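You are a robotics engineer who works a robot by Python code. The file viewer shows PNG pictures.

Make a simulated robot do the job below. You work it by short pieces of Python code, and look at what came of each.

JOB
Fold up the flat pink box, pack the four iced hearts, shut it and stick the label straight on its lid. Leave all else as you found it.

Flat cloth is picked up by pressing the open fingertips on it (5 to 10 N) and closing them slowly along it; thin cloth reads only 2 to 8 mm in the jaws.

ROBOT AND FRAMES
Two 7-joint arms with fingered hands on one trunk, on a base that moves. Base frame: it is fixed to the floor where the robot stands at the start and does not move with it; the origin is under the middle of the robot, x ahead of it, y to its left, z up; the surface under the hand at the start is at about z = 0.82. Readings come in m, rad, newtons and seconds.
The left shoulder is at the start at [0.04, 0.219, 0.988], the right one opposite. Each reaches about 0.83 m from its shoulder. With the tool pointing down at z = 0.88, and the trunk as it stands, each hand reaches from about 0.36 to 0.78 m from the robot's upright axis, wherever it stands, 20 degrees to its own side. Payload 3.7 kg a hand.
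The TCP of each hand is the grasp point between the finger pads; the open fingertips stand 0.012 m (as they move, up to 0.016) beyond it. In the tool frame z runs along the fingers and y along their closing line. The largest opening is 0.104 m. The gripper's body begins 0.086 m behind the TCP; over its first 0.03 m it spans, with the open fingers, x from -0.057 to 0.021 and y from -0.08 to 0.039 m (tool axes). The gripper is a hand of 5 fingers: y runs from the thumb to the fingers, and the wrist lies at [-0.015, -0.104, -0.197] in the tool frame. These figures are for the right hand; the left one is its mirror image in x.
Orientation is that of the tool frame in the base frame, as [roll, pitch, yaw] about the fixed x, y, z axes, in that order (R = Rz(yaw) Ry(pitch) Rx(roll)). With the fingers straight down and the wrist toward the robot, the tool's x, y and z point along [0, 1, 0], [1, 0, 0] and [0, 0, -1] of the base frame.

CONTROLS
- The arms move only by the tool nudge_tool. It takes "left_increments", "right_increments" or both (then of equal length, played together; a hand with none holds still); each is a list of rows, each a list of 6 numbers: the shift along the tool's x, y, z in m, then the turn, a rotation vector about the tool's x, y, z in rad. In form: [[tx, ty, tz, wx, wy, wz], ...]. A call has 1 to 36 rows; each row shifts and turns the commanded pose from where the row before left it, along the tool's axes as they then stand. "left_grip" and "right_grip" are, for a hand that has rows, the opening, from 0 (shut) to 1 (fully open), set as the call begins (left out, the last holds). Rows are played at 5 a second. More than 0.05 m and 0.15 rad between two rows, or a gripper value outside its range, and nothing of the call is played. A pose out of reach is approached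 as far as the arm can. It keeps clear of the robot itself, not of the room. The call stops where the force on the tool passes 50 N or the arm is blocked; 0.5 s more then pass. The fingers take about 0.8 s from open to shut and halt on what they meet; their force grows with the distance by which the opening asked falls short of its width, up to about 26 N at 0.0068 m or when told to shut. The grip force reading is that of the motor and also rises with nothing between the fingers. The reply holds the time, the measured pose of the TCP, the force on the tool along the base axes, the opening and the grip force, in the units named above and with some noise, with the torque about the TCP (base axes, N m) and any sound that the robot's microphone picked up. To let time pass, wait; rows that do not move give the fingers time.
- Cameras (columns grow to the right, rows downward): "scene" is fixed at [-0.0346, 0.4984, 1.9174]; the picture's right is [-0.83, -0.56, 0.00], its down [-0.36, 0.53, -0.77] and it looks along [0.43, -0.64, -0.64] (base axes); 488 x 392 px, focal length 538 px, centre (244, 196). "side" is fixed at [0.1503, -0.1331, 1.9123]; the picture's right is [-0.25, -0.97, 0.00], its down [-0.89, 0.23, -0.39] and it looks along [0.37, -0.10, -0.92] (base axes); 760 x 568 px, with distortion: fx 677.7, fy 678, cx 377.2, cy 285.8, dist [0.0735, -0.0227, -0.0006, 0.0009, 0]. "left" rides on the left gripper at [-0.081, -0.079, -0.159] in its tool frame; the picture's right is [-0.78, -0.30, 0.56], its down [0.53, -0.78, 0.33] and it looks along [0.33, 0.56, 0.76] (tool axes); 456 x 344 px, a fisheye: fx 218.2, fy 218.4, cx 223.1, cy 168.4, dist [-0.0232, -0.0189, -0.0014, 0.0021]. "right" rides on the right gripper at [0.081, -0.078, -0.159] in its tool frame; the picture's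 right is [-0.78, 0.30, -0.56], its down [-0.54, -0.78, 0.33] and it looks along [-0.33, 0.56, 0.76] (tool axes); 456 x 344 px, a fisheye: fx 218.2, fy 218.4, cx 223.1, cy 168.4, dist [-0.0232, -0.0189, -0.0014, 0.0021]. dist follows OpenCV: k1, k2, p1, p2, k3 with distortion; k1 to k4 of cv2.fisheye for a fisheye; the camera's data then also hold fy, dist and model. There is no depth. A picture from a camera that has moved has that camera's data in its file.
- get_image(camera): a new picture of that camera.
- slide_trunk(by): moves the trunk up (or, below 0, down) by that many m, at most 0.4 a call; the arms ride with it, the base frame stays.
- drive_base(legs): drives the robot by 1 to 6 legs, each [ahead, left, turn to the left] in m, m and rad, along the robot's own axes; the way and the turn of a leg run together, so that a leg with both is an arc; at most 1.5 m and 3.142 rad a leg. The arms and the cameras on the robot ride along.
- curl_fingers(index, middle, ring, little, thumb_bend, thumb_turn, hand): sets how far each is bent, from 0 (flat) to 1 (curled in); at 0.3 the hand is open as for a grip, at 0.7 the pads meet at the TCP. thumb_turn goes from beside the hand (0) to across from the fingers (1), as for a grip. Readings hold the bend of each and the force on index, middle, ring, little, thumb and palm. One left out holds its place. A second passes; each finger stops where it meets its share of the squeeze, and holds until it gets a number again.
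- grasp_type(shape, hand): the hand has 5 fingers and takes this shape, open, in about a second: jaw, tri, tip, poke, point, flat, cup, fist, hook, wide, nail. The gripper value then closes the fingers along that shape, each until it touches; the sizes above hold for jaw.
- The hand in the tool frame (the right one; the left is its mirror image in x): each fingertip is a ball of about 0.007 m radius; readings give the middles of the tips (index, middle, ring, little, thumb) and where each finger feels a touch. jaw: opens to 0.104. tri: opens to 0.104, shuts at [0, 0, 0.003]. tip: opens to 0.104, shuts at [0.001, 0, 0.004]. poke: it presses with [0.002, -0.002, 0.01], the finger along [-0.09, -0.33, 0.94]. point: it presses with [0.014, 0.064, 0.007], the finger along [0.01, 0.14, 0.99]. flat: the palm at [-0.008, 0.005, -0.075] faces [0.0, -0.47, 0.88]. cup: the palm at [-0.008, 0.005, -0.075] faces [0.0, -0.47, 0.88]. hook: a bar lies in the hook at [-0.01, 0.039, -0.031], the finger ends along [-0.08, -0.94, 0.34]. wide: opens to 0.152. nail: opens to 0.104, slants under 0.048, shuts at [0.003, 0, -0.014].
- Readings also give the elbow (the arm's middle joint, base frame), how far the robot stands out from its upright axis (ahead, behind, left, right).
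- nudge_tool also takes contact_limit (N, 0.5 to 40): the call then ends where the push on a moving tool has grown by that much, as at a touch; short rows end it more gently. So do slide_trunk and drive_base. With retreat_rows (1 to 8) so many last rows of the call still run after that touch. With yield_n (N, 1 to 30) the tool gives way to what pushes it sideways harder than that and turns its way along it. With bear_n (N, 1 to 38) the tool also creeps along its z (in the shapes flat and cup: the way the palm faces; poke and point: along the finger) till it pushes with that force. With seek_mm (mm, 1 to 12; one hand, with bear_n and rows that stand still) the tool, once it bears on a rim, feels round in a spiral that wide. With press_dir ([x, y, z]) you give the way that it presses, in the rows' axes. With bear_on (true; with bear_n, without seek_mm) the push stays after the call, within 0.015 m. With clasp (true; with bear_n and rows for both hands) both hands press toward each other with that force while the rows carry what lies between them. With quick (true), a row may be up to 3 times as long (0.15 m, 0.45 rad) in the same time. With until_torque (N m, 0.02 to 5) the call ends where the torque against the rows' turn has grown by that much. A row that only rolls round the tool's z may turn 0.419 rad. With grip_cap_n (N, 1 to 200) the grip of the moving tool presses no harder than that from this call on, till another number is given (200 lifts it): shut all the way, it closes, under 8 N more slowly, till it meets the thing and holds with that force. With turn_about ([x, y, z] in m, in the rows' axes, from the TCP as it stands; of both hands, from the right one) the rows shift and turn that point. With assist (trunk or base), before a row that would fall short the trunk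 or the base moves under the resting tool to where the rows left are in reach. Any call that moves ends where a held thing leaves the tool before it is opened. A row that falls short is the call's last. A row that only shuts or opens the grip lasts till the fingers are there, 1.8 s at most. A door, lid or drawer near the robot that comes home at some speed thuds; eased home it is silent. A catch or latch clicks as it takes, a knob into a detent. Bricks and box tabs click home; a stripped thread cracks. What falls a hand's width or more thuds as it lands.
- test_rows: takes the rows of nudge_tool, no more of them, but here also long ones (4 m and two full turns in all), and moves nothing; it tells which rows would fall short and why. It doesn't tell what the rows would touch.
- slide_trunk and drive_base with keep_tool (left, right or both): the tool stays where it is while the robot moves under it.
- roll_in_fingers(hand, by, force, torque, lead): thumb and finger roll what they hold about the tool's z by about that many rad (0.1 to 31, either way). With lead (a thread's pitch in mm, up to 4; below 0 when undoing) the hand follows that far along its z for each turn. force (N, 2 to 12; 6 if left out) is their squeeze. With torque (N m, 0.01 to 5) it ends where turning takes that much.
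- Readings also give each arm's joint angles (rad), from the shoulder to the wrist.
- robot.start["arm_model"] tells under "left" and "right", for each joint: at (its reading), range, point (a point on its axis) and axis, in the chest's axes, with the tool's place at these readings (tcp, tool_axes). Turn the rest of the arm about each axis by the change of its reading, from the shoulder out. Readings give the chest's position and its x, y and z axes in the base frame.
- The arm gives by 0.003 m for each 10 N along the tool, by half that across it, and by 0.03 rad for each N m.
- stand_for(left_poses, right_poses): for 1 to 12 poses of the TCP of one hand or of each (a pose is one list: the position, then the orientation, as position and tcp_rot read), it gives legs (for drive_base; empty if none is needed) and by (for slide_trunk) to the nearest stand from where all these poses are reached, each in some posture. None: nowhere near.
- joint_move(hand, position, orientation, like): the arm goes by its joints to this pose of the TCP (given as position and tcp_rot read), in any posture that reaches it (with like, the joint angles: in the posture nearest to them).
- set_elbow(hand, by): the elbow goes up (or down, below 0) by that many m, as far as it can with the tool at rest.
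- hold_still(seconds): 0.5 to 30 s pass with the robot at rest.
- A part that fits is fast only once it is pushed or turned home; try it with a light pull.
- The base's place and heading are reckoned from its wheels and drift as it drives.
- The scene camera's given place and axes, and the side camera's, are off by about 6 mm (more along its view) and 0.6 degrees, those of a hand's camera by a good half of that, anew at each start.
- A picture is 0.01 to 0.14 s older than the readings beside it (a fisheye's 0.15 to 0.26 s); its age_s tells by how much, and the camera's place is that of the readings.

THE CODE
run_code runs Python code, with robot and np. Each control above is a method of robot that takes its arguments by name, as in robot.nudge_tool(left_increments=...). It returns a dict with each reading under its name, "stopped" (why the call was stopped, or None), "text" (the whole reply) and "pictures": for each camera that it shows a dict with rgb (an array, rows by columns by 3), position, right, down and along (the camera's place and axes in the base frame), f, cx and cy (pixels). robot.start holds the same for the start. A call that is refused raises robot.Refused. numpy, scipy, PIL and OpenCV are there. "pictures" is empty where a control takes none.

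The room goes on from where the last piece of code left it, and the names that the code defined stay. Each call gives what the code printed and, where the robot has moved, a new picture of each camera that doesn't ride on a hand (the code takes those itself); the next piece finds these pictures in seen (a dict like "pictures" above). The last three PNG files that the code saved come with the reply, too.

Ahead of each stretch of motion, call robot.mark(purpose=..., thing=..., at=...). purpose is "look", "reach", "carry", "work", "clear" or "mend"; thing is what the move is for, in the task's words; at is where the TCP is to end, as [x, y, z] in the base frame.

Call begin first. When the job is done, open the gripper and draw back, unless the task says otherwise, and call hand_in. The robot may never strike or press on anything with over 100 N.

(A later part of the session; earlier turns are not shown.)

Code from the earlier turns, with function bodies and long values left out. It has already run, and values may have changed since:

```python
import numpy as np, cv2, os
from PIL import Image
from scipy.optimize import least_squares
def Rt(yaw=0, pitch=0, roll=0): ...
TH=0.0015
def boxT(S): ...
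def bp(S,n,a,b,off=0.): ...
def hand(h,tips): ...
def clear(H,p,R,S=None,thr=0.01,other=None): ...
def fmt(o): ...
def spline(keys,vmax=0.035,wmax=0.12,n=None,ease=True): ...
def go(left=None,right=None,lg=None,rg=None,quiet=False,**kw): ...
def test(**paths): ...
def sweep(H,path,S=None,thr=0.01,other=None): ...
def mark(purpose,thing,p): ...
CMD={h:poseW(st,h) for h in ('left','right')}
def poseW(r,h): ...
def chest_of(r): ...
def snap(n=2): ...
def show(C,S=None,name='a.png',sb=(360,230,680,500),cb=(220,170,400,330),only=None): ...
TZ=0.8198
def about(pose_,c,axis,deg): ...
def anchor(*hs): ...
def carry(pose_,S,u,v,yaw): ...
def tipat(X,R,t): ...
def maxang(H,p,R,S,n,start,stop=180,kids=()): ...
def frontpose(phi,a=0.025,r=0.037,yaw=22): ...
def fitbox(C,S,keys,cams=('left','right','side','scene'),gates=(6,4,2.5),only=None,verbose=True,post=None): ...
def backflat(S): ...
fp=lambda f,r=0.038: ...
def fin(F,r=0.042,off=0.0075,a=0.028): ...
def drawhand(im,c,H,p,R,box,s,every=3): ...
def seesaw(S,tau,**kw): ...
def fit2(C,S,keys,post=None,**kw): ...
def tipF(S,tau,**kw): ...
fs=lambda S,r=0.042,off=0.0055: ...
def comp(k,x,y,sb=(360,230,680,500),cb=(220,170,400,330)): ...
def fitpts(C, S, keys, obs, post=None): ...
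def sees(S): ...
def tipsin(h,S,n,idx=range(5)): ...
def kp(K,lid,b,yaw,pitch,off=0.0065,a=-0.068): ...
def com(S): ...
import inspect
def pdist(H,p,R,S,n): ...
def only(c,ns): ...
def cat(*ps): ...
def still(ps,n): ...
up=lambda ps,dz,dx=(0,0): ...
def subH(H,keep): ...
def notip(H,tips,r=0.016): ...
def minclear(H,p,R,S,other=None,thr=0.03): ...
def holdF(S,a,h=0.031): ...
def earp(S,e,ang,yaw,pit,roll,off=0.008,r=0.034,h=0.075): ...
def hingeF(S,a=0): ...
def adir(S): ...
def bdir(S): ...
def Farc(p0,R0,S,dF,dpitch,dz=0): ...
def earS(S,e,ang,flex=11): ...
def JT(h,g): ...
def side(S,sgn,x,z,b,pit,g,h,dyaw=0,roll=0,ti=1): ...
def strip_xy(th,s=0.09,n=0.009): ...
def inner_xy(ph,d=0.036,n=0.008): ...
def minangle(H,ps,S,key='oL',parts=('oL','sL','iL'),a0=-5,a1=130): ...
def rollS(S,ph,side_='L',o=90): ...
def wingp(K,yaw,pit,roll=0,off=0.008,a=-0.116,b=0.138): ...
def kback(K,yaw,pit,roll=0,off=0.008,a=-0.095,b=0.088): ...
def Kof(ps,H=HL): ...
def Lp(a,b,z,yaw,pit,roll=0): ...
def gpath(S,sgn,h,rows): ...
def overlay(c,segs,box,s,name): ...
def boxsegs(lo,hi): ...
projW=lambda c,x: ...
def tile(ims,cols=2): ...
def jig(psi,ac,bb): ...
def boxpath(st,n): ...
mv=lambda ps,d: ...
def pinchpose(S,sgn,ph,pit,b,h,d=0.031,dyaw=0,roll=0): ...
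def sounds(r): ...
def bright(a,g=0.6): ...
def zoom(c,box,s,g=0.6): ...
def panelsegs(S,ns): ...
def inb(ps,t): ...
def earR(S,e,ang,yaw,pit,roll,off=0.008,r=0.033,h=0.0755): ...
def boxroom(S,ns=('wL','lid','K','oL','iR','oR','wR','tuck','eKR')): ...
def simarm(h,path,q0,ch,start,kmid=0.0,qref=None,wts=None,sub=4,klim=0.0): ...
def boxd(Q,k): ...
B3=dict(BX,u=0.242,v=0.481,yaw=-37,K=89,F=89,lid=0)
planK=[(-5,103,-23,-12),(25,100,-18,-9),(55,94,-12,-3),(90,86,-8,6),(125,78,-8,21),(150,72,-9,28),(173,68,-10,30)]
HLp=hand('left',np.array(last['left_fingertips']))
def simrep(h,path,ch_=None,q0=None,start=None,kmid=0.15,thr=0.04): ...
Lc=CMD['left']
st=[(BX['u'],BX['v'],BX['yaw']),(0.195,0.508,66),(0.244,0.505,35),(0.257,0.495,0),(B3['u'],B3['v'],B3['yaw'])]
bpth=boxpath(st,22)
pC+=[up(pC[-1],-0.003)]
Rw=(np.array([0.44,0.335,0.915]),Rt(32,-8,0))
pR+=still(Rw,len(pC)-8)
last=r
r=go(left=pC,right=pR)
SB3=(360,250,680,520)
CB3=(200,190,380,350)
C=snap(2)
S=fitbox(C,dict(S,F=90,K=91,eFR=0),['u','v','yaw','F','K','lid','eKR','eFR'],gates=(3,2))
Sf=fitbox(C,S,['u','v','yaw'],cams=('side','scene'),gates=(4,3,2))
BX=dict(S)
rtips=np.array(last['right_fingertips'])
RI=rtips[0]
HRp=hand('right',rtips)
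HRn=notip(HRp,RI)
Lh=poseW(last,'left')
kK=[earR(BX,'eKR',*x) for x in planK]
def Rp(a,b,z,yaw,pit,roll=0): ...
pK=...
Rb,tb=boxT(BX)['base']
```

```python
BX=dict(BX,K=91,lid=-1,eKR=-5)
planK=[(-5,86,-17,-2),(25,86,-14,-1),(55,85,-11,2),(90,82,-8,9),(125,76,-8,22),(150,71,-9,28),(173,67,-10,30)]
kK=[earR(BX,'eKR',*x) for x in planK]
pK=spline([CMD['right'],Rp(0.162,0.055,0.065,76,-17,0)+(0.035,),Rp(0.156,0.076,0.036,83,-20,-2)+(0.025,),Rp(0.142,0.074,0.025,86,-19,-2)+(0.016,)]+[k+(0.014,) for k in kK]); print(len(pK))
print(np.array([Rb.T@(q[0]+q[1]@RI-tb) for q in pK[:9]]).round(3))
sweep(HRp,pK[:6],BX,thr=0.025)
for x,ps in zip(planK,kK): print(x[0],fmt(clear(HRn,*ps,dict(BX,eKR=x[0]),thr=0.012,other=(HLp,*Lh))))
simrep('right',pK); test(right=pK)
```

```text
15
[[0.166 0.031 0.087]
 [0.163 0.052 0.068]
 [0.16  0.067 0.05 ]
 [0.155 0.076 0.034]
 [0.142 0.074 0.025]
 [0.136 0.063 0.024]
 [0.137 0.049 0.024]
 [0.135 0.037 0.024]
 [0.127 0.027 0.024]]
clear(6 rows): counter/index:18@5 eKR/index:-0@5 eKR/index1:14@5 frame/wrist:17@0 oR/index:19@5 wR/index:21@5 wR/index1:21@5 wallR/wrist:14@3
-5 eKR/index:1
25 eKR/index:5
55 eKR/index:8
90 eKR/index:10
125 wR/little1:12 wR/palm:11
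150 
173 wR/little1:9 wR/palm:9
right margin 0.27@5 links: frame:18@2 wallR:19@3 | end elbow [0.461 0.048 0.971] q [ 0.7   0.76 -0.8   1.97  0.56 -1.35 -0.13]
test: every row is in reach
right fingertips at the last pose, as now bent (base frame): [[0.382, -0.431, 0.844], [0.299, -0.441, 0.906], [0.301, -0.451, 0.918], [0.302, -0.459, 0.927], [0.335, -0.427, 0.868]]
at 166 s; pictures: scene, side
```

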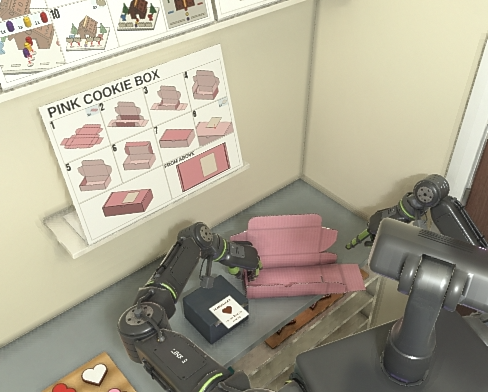

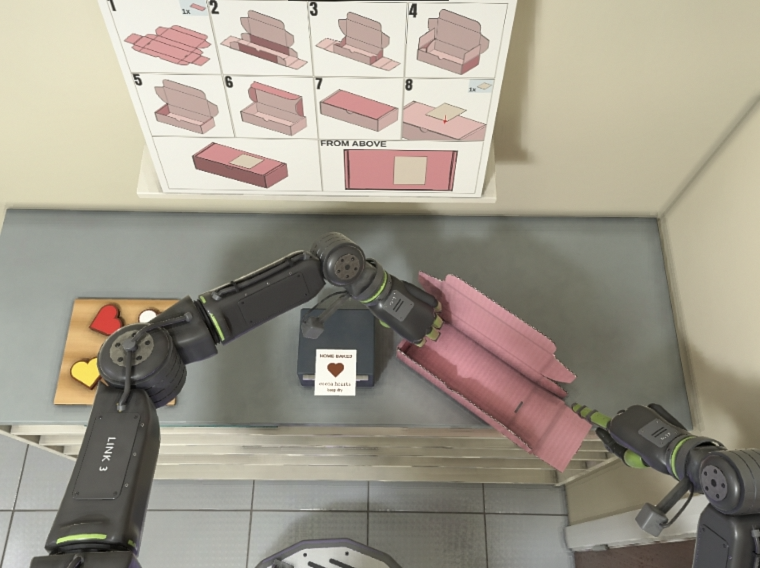

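```python
mark('work','back right ear of the pink box',pK[-1][0]); r=go(right=pK)
C=snap(1); S=fitbox(C,dict(BX,eKR=170),['u','v','yaw'],gates=(8,4,2.5)); show(C,S,'a.png',SB3,CB3); tipsin('right',S,'K',[0])
```

```text
t=169.7 stopped=None
  left p [0.1517 0.5456 0.8525] ypr [-126.2    5.2  -15.5] dcmd [-2.8  4.   0.9] F [-6.6  4.2  3.3] w 0.003 ff [8.1, 3.6, 6.9, 5.9, 29.7, 0.0] elb [-0.207  0.414  1.068] m0.81 sw81
  right p [0.3739 0.4039 0.8511] ypr [29.8 -9.3 29.2] dcmd [ 1.5 -1.9  0.1] F [ 6.7 -4.   2.5] w 0.043 ff [1.4, 0.1, 0.0, 0.0, 0.0, 7.0] elb [0.414 0.048 0.914] m0.53 sw42
  > left_touch: [[-0.0094, -0.0052, 0.001], [0.0115, 0.0007, 0.0038], [0.0273, 0.0055, 0.0013], [0.0443, 0.0071, -0.0046], [0.0025, -0.0088, 0.0023]] | right_touch: [[0.0175, 0.0332, -0.0808], -, -, -, -] | right joints allow a turn about the tool's z of: [2.269, -3.316] | stops so far: 1
{'u': 0.2399, 'v': 0.4844, 'yaw': -38.4, 'F': 88.8, 'K': 91.0, 'lid': -1.0, 'eKL': 90.0, 'eKR': 170.0, 'eFL': 90.0, 'oL': 90.0, 'sL': 90.0, 'iL': 90.0, 'eFR': -1.3} med 0.75 {'left': (41, 619), 'right': (36, 666), 'side': (40, 2981), 'scene': (47, 1523)}
right 0 [0.3179 0.4806 0.8502] in K [0.0634 0.0812 0.0055]
at 170 s; pictures: scene, side, a.png
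```

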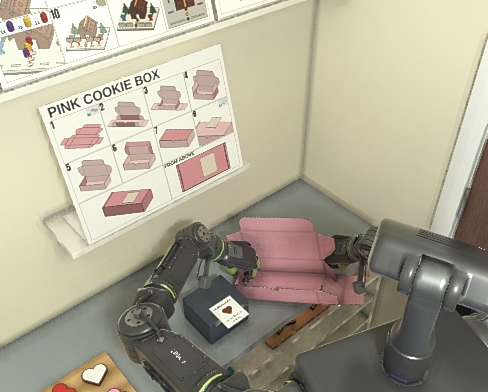

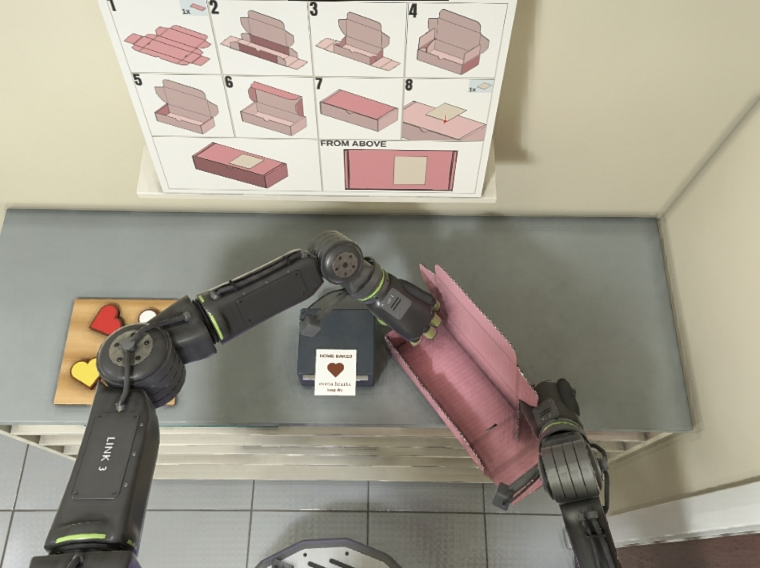

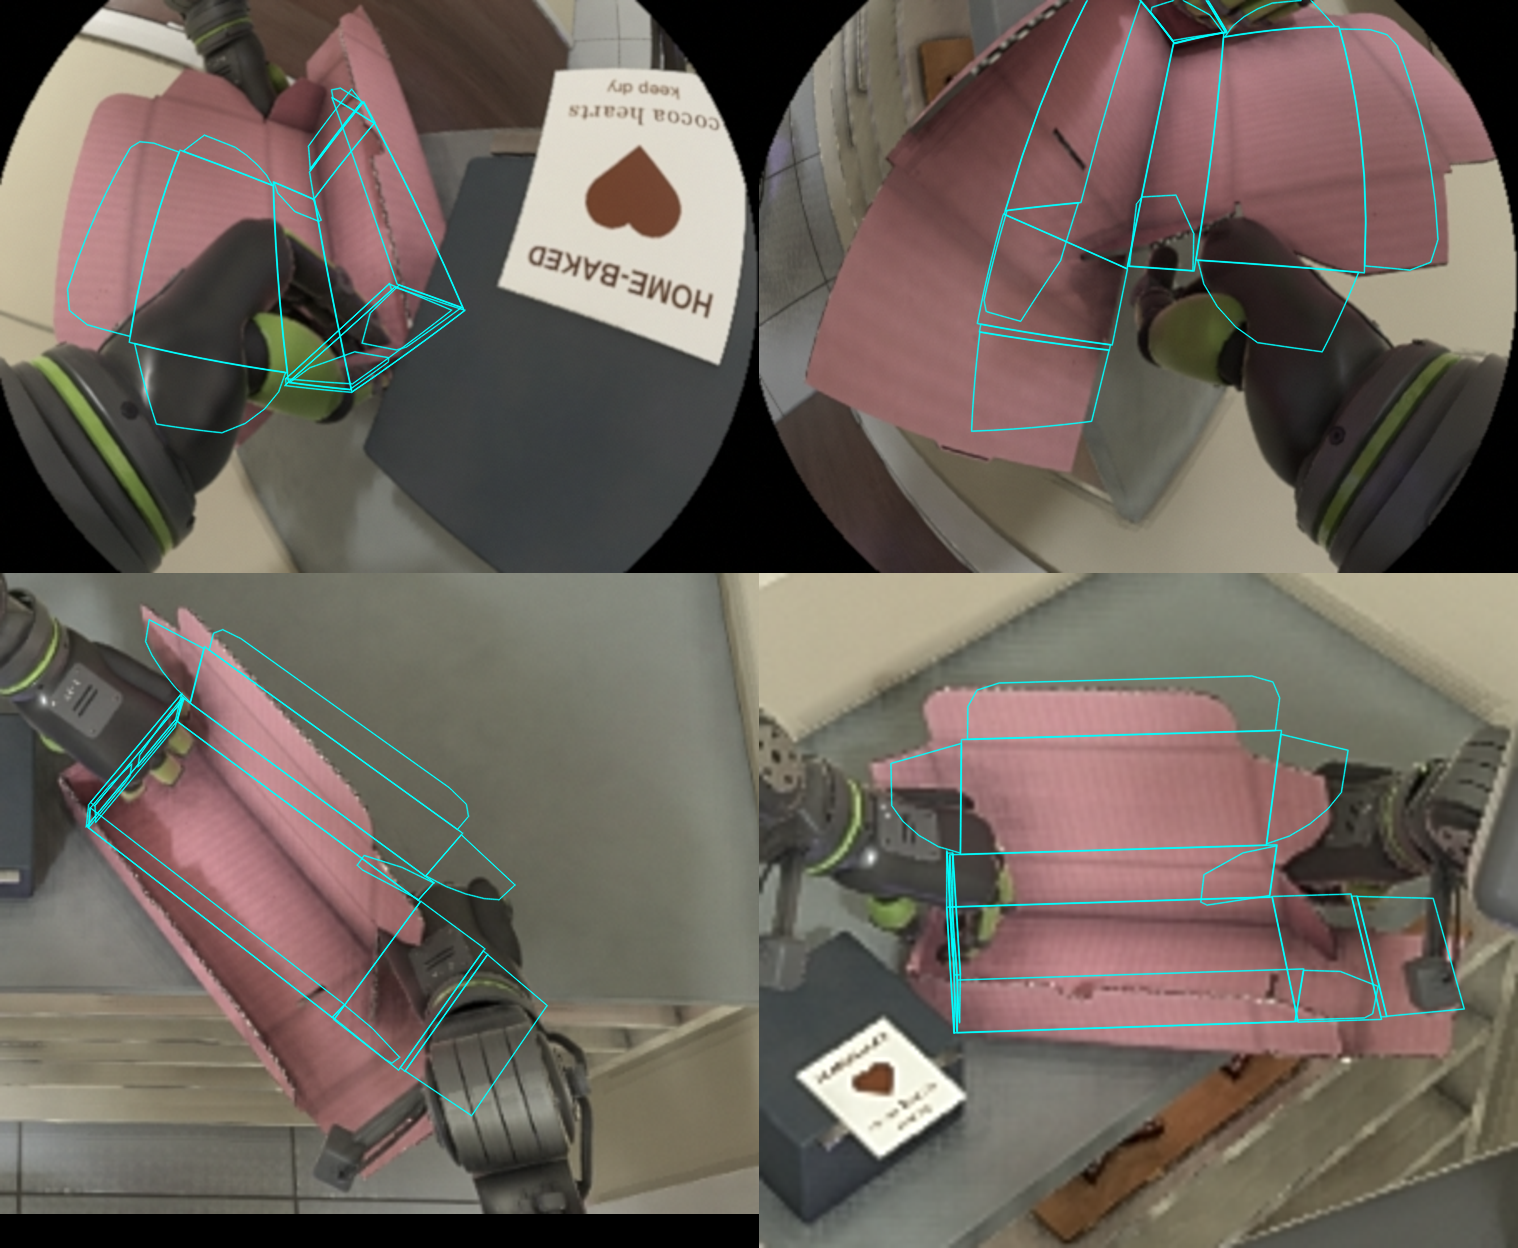

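```python
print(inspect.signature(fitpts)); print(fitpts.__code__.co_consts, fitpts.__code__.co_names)
def comp2px(cam,x,y,sb,cb):
    if cam=='left': return x/1.6645-0.2,y/1.6645-0.2
    if cam=='right': return (x-759)/1.6645-0.2,y/1.6645-0.2
    if cam=='side': s=759/(sb[2]-sb[0]); return sb[0]+(x+.5)/s-.5,sb[1]+(y-573+.5)/s-.5
    s=759/(cb[2]-cb[0]); return cb[0]+(x-759+.5)/s-.5,cb[1]+(y-573+.5)/s-.5
def fitp(C,S,keys,pts,sb,cb):
    sc=np.array([0.001 if k in('u','v','z') else 1. for k in keys]); x0=np.array([S.get(k,TZ+TH/2 if k=='z' else 0) for k in keys],float)
    def f(x):
        S2=dict(S,**dict(zip(keys,x))); return np.concatenate([projW(C[c],bp(S2,n,a,b,0))-comp2px(c,px,py,sb,cb) for c,px,py,n,a,b in pts]+[(x-x0)/sc*0.01])
    s=least_squares(f,x0,x_scale=sc,loss='soft_l1'); S2=dict(S,**{k:round(float(v),4) for k,v in zip(keys,s.x)}); print({k:S2[k] for k in keys},s.fun[:2*len(pts)].round(1)); return S2
pts=[('right',807,380,'iR',0.2095,-0.046),('right',1073,470,'iR',0.2095,0.046),('side',60,780,'base',-0.1055,-0.052),('side',141,605,'wL',-0.1397,0.182),('scene',1452,1055,'iR',0.2095,-0.046),('scene',1452,937,'iR',0.2095,0.046),('scene',872,763,'wL',-0.1397,0.182),('scene',1325,778,'wR',0.1397,0.182),('left',186,70,'wR',0.1397,0.182),('left',360,8,'iR',0.2095,-0.046)]
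S=fitp(C,dict(BX,yaw=-50,eKR=60),['u','v','z','yaw','tilt','bank','K'],pts,SB3,CB3)
S=fitbox(C,S,['u','v','z','yaw','tilt','bank','K','lid','wR','oR'],gates=(8,4,2.5)); show(C,S,'a.png',SB3,CB3); tipsin('right',S,'K',[0,4])
```

```text
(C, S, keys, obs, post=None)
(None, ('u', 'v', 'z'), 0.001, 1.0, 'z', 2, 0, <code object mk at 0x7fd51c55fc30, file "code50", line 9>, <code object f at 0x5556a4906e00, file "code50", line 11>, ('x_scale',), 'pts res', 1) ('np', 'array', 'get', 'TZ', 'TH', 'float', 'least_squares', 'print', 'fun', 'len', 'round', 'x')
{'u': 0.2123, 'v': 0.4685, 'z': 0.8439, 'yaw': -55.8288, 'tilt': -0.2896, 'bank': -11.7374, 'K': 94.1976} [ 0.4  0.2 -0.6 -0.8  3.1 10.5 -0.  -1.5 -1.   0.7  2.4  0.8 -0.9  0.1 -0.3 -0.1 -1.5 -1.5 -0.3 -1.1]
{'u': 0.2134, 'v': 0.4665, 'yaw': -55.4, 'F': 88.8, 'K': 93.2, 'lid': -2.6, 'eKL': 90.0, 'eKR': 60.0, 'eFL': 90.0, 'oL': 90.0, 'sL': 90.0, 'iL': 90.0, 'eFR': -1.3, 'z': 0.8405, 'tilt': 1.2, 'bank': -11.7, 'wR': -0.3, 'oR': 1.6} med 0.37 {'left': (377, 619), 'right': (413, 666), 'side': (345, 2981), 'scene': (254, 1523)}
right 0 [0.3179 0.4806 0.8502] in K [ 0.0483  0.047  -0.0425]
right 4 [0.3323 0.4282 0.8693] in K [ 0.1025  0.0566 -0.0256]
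at 170 s; pictures: a.png
```

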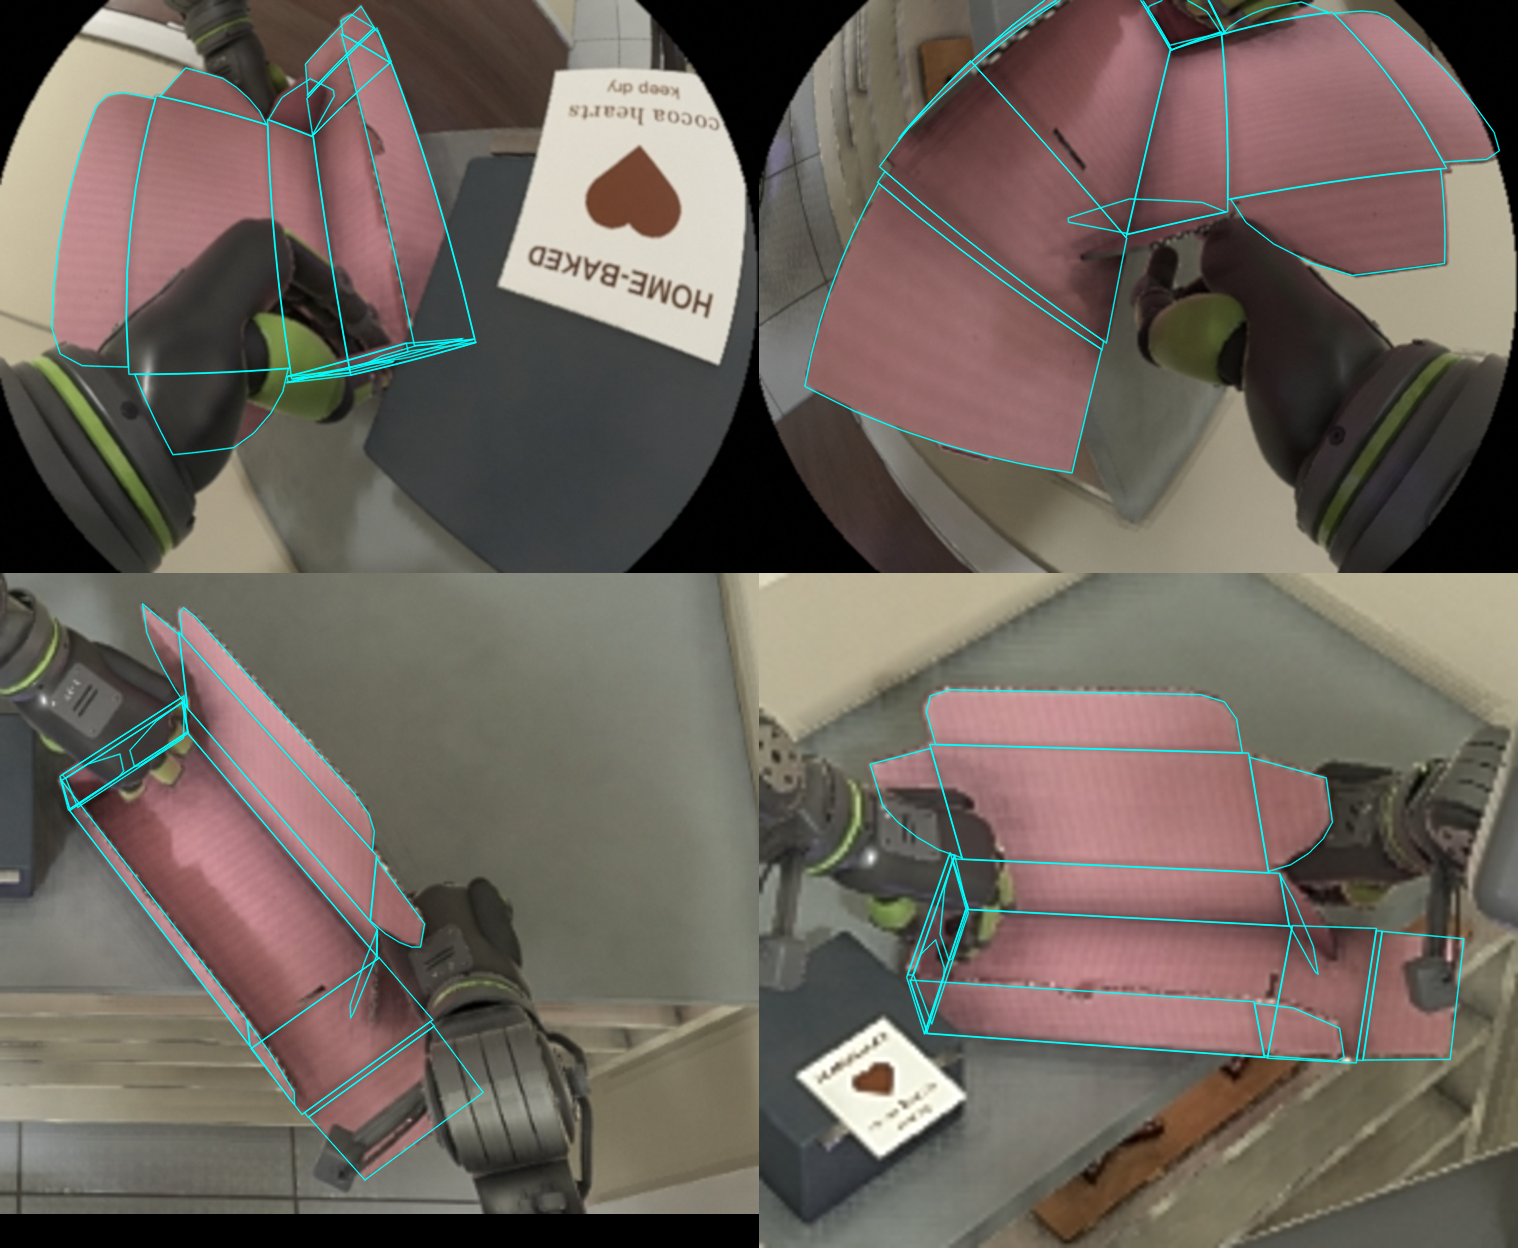

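```python
pback=spline([CMD['right']]+[k+(0.014,) for k in kK[-2:1:-1]]+[Rp(0.146,0.062,0.026,85,-16,-1)+(0.016,),Rp(0.150,0.078,0.030,84,-19,-2)+(0.016,)])
print(len(pback)); sweep(HRp,pback,None,thr=0.02); simrep('right',pback)
mark('mend','pink box',pback[-1][0]); r=go(right=pback)
C=snap(1); show(C,dict(BX,eKR=45),'a.png',SB3,CB3)
```

```text
11
clear(11 rows): counter/index:17@4 wallR/wrist:14@10
right margin 0.27@10 links: frame:22@8 wallR:19@10 | end elbow [0.442 0.132 1.011] q [ 0.99  0.57 -0.51  1.08  1.07 -1.74 -0.98]
t=170.9 stopped=stopped in row 4 (right hand): the held thing left the tool; the commanded pose is now the measured one
  left p [0.1525 0.5414 0.8528] ypr [-127.2    5.1  -15.4] dcmd [-2.  -0.2  1.2] F [-2.1  0.6  0. ] w 0.0042 ff [12.9, 4.3, 4.7, 4.3, 26.4, 0.1] elb [-0.209  0.416  1.069] m0.80 sw81
  right p [0.3847 0.3899 0.8469] ypr [38.2 -8.4 23.3] dcmd [-92.8 -21.7 -18.6] F [1.6 0.3 0.2] w 0.0439 ff [2.2, 0.0, 0.0, 0.0, 0.0, 0.0] elb [0.434 0.033 0.929] m0.57 sw45
  > left_touch: [[-0.003, -0.0021, 0.0018], [0.0119, 0.0014, 0.0032], [0.0277, 0.005, 0.0016], [0.0456, 0.0068, -0.0059], [0.0026, -0.0064, 0.0017]] | right_touch: [[0.0171, 0.05, -0.0661], -, -, -, -] | right joints allow a turn about the tool's z of: [2.269, -3.316] | stops so far: 1 | stopped in row 4 (right hand): the held thing left the tool; the commanded pose is now the measured one
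at 171 s; pictures: scene, side, a.png
```

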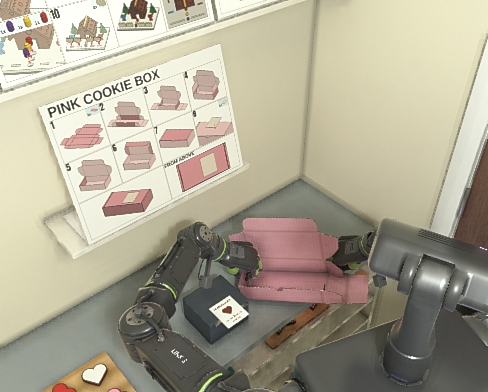

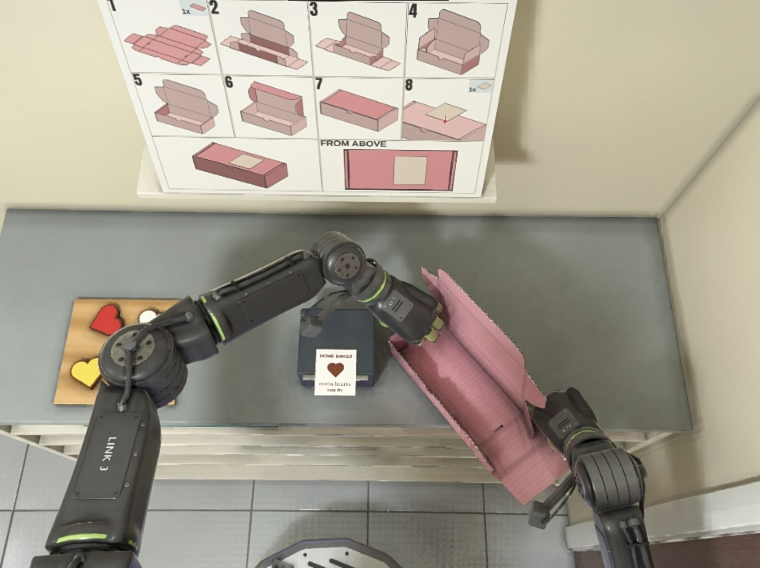

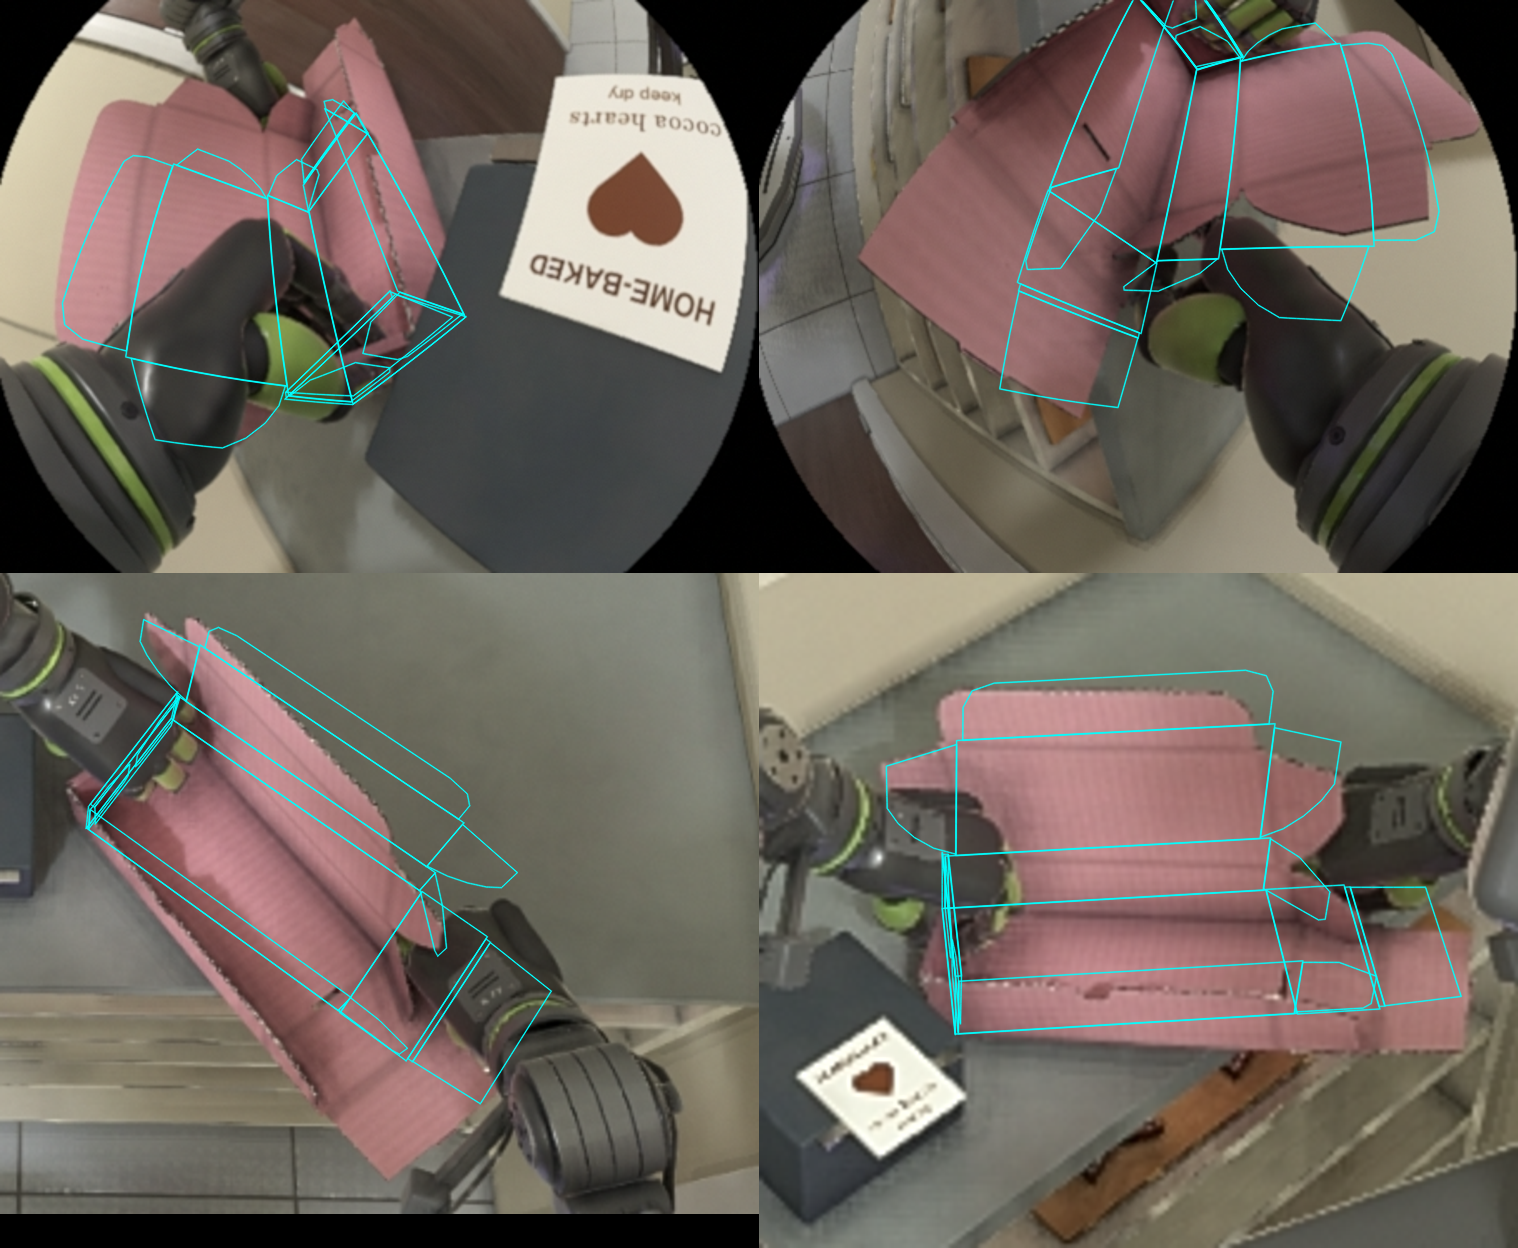

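```python
import inspect
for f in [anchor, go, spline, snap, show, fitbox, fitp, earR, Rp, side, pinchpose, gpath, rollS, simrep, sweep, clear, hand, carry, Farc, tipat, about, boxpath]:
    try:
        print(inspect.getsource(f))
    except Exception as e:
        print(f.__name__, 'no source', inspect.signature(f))
```

```text
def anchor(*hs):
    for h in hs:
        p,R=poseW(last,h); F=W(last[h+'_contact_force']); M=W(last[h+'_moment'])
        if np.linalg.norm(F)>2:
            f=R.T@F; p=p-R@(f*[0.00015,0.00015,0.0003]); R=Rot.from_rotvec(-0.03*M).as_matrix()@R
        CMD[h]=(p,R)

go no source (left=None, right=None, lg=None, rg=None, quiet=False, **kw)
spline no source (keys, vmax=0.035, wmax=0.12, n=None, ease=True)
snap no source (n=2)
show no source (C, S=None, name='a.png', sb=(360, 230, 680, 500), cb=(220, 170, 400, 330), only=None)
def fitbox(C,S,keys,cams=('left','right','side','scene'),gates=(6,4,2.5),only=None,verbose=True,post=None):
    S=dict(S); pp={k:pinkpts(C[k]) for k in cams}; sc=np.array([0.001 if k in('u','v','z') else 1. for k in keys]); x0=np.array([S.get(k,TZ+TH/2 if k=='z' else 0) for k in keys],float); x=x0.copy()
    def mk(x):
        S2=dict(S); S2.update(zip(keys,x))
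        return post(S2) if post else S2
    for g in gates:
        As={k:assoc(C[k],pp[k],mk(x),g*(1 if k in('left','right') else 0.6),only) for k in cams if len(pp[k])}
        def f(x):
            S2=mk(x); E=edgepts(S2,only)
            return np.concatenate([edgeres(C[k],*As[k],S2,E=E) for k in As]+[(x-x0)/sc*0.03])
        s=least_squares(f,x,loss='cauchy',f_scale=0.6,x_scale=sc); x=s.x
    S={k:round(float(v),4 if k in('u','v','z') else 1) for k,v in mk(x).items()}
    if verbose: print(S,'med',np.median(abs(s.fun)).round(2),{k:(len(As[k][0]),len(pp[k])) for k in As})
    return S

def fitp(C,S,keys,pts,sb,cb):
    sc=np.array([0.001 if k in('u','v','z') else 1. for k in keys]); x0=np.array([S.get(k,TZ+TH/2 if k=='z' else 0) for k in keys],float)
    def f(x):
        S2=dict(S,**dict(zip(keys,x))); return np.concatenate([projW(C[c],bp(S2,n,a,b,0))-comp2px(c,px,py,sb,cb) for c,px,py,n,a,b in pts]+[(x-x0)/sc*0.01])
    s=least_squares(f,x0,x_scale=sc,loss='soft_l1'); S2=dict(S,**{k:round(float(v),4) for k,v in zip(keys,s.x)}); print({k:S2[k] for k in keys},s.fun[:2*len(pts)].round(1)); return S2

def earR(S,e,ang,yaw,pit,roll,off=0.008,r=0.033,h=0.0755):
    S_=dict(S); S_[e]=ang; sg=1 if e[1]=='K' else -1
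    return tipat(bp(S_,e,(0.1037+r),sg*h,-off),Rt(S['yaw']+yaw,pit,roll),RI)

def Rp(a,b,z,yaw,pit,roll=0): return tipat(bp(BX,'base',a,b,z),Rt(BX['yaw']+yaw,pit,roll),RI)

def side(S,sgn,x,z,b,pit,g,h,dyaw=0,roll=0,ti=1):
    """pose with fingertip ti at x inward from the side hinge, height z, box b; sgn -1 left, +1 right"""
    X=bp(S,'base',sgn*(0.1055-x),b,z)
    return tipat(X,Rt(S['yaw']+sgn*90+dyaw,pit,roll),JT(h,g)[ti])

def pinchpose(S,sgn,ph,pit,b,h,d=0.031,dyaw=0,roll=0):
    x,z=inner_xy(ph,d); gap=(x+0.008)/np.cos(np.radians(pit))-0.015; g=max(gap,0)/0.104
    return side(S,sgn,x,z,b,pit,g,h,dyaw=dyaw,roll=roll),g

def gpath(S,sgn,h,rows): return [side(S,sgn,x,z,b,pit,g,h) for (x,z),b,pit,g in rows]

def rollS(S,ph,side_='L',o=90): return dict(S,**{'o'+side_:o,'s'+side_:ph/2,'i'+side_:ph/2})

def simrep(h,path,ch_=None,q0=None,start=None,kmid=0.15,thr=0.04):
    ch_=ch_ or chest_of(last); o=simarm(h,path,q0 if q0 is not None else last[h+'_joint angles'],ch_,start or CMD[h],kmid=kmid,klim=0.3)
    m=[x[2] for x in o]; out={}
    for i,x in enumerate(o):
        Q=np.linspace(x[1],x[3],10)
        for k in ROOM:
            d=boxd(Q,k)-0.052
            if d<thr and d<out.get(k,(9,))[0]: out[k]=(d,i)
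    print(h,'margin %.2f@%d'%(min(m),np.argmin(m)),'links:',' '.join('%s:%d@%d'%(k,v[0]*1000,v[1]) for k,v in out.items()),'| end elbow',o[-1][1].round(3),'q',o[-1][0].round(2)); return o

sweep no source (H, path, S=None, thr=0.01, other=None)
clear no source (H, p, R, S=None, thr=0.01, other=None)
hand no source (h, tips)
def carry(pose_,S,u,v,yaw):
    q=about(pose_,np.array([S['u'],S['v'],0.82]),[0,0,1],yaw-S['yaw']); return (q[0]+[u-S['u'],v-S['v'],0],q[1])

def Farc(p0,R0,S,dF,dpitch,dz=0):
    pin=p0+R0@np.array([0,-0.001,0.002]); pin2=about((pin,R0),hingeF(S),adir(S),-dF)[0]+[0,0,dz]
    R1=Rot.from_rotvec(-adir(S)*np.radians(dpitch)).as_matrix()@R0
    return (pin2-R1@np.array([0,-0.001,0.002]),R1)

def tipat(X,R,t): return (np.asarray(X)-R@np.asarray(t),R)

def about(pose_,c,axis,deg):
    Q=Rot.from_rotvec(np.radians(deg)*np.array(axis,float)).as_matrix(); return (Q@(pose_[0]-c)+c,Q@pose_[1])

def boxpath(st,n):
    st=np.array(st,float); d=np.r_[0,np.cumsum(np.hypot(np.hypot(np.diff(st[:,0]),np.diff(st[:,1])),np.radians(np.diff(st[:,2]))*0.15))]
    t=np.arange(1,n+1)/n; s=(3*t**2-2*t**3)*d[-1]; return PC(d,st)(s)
at 171 s; pictures: none, as the robot has not moved
```

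```python
print(S, BX)
print({k:(np.round(v,4) if not isinstance(v,(dict,str,type(None))) else v) for k,v in last.items() if k not in('pictures','text')})
C=snap(2)
show(C,S,'a.png',SB3,CB3)
from PIL import Image
Image.fromarray(C['side']['rgb']).resize((1520,1136)).save('b.png')
```

```text
{'u': 0.2134, 'v': 0.4665, 'yaw': -55.4, 'F': 88.8, 'K': 93.2, 'lid': -2.6, 'eKL': 90.0, 'eKR': 60.0, 'eFL': 90.0, 'oL': 90.0, 'sL': 90.0, 'iL': 90.0, 'eFR': -1.3, 'z': 0.8405, 'tilt': 1.2, 'bank': -11.7, 'wR': -0.3, 'oR': 1.6} {'u': 0.2406, 'v': 0.4872, 'yaw': -36.4, 'F': 88.8, 'K': 91, 'lid': -1, 'eKL': 90.0, 'eKR': -5, 'eFL': 90.0, 'oL': 90.0, 'sL': 90.0, 'iL': 90.0, 'eFR': -1.3}
Traceback (most recent call last):
  File "code153", line 3, in <module>
    print({k:(np.round(v,4) if not isinstance(v,(dict,str,type(None))) else v) for k,v in last.items() if k not in('pictures','text')})
              ~~~~~~~~^^^^^
ValueError: setting an array element with a sequence. The requested array has an inhomogeneous shape after 1 dimensions. The detected shape was (5,) + inhomogeneous part.
at 171 s; pictures: none, as the robot has not moved
```

```python
print(last['text'])
C=snap(2)
show(C,S,'a.png',SB3,CB3)
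from PIL import Image
Image.fromarray(C['side']['rgb']).resize((1520,1136)).save('b.png')
```

```text
time_s: 170.9
left_position: [0.4873, -0.2827, 0.8528]
left_tcp_rot: [3.053, -0.268, -0.9]
left_contact_force: [1.1, 1.9, 0.0]
left_moment: [0.0, -0.04, -0.32]
left_gripper_width: 0.0042
left_grasp_force: 26.1
left_shape: jaw
left_bend: [0.72, 0.7, 0.69, 0.7, 0.67, 1.0]
left_finger forces: [12.9, 4.3, 4.7, 4.3, 26.4, 0.1]
left_fingertips: [[-0.0038, 0.0019, 0.0009], [0.0093, 0.0076, 0.003], [0.0273, 0.0099, -0.0003], [0.0419, 0.0077, -0.0118], [0.0031, -0.0125, 0.0031]]
left_touch: [[-0.003, -0.0021, 0.0018], [0.0119, 0.0014, 0.0032], [0.0277, 0.005, 0.0016], [0.0456, 0.0068, -0.0059], [0.0026, -0.0064, 0.0017]]
left_joint angles: [1.302, 0.401, -1.431, 1.087, 2.021, -1.061, -1.517]
left_elbow: [0.4562, 0.0944, 1.0692]
right_position: [0.283, -0.4702, 0.8469]
right_tcp_rot: [-2.995, 0.406, 1.987]
right_contact_force: [-0.1, -1.6, 0.2]
right_moment: [0.1, -0.01, -0.07]
right_gripper_width: 0.0439
right_grasp_force: 1.8
right_shape: fingers
right_bend: [0.01, 1.0, 1.0, 1.0, 1.0, 0.93]
right_finger forces: [2.2, 0.0, 0.0, 0.0, 0.0, 0.0]
right_fingertips: [[0.0058, 0.0945, -0.022], [-0.0098, -0.0072, -0.0584], [-0.0252, -0.0094, -0.0626], [-0.0361, -0.0095, -0.067], [0.0121, 0.0368, -0.034]]
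right_touch: [[0.0171, 0.05, -0.0661], -, -, -, -]
right_joint angles: [0.483, 0.661, -0.414, 1.946, 0.73, -1.415, -0.515]
right_elbow: [-0.0804, -0.4282, 0.9288]
right joints allow a turn about the tool's z of: [2.269, -3.316]
trunk travel left (down, up): [-0.383, 0.089]
robot x, y, heading: [-0.0, 0.0074, -0.589]
stands out: [0.622, 0.354, 0.396, 0.485]
chest position: [0.001, 0.0072, 1.145]
chest axes: [[0.8294, -0.5587, -0.0023], [0.5587, 0.8294, 0.0003], [0.0017, -0.0015, 1.0]]
stops so far: 1
stopped in row 4 (right hand): the held thing left the tool; the commanded pose is now the measured one
at 171 s; pictures: a.png, b.png
```

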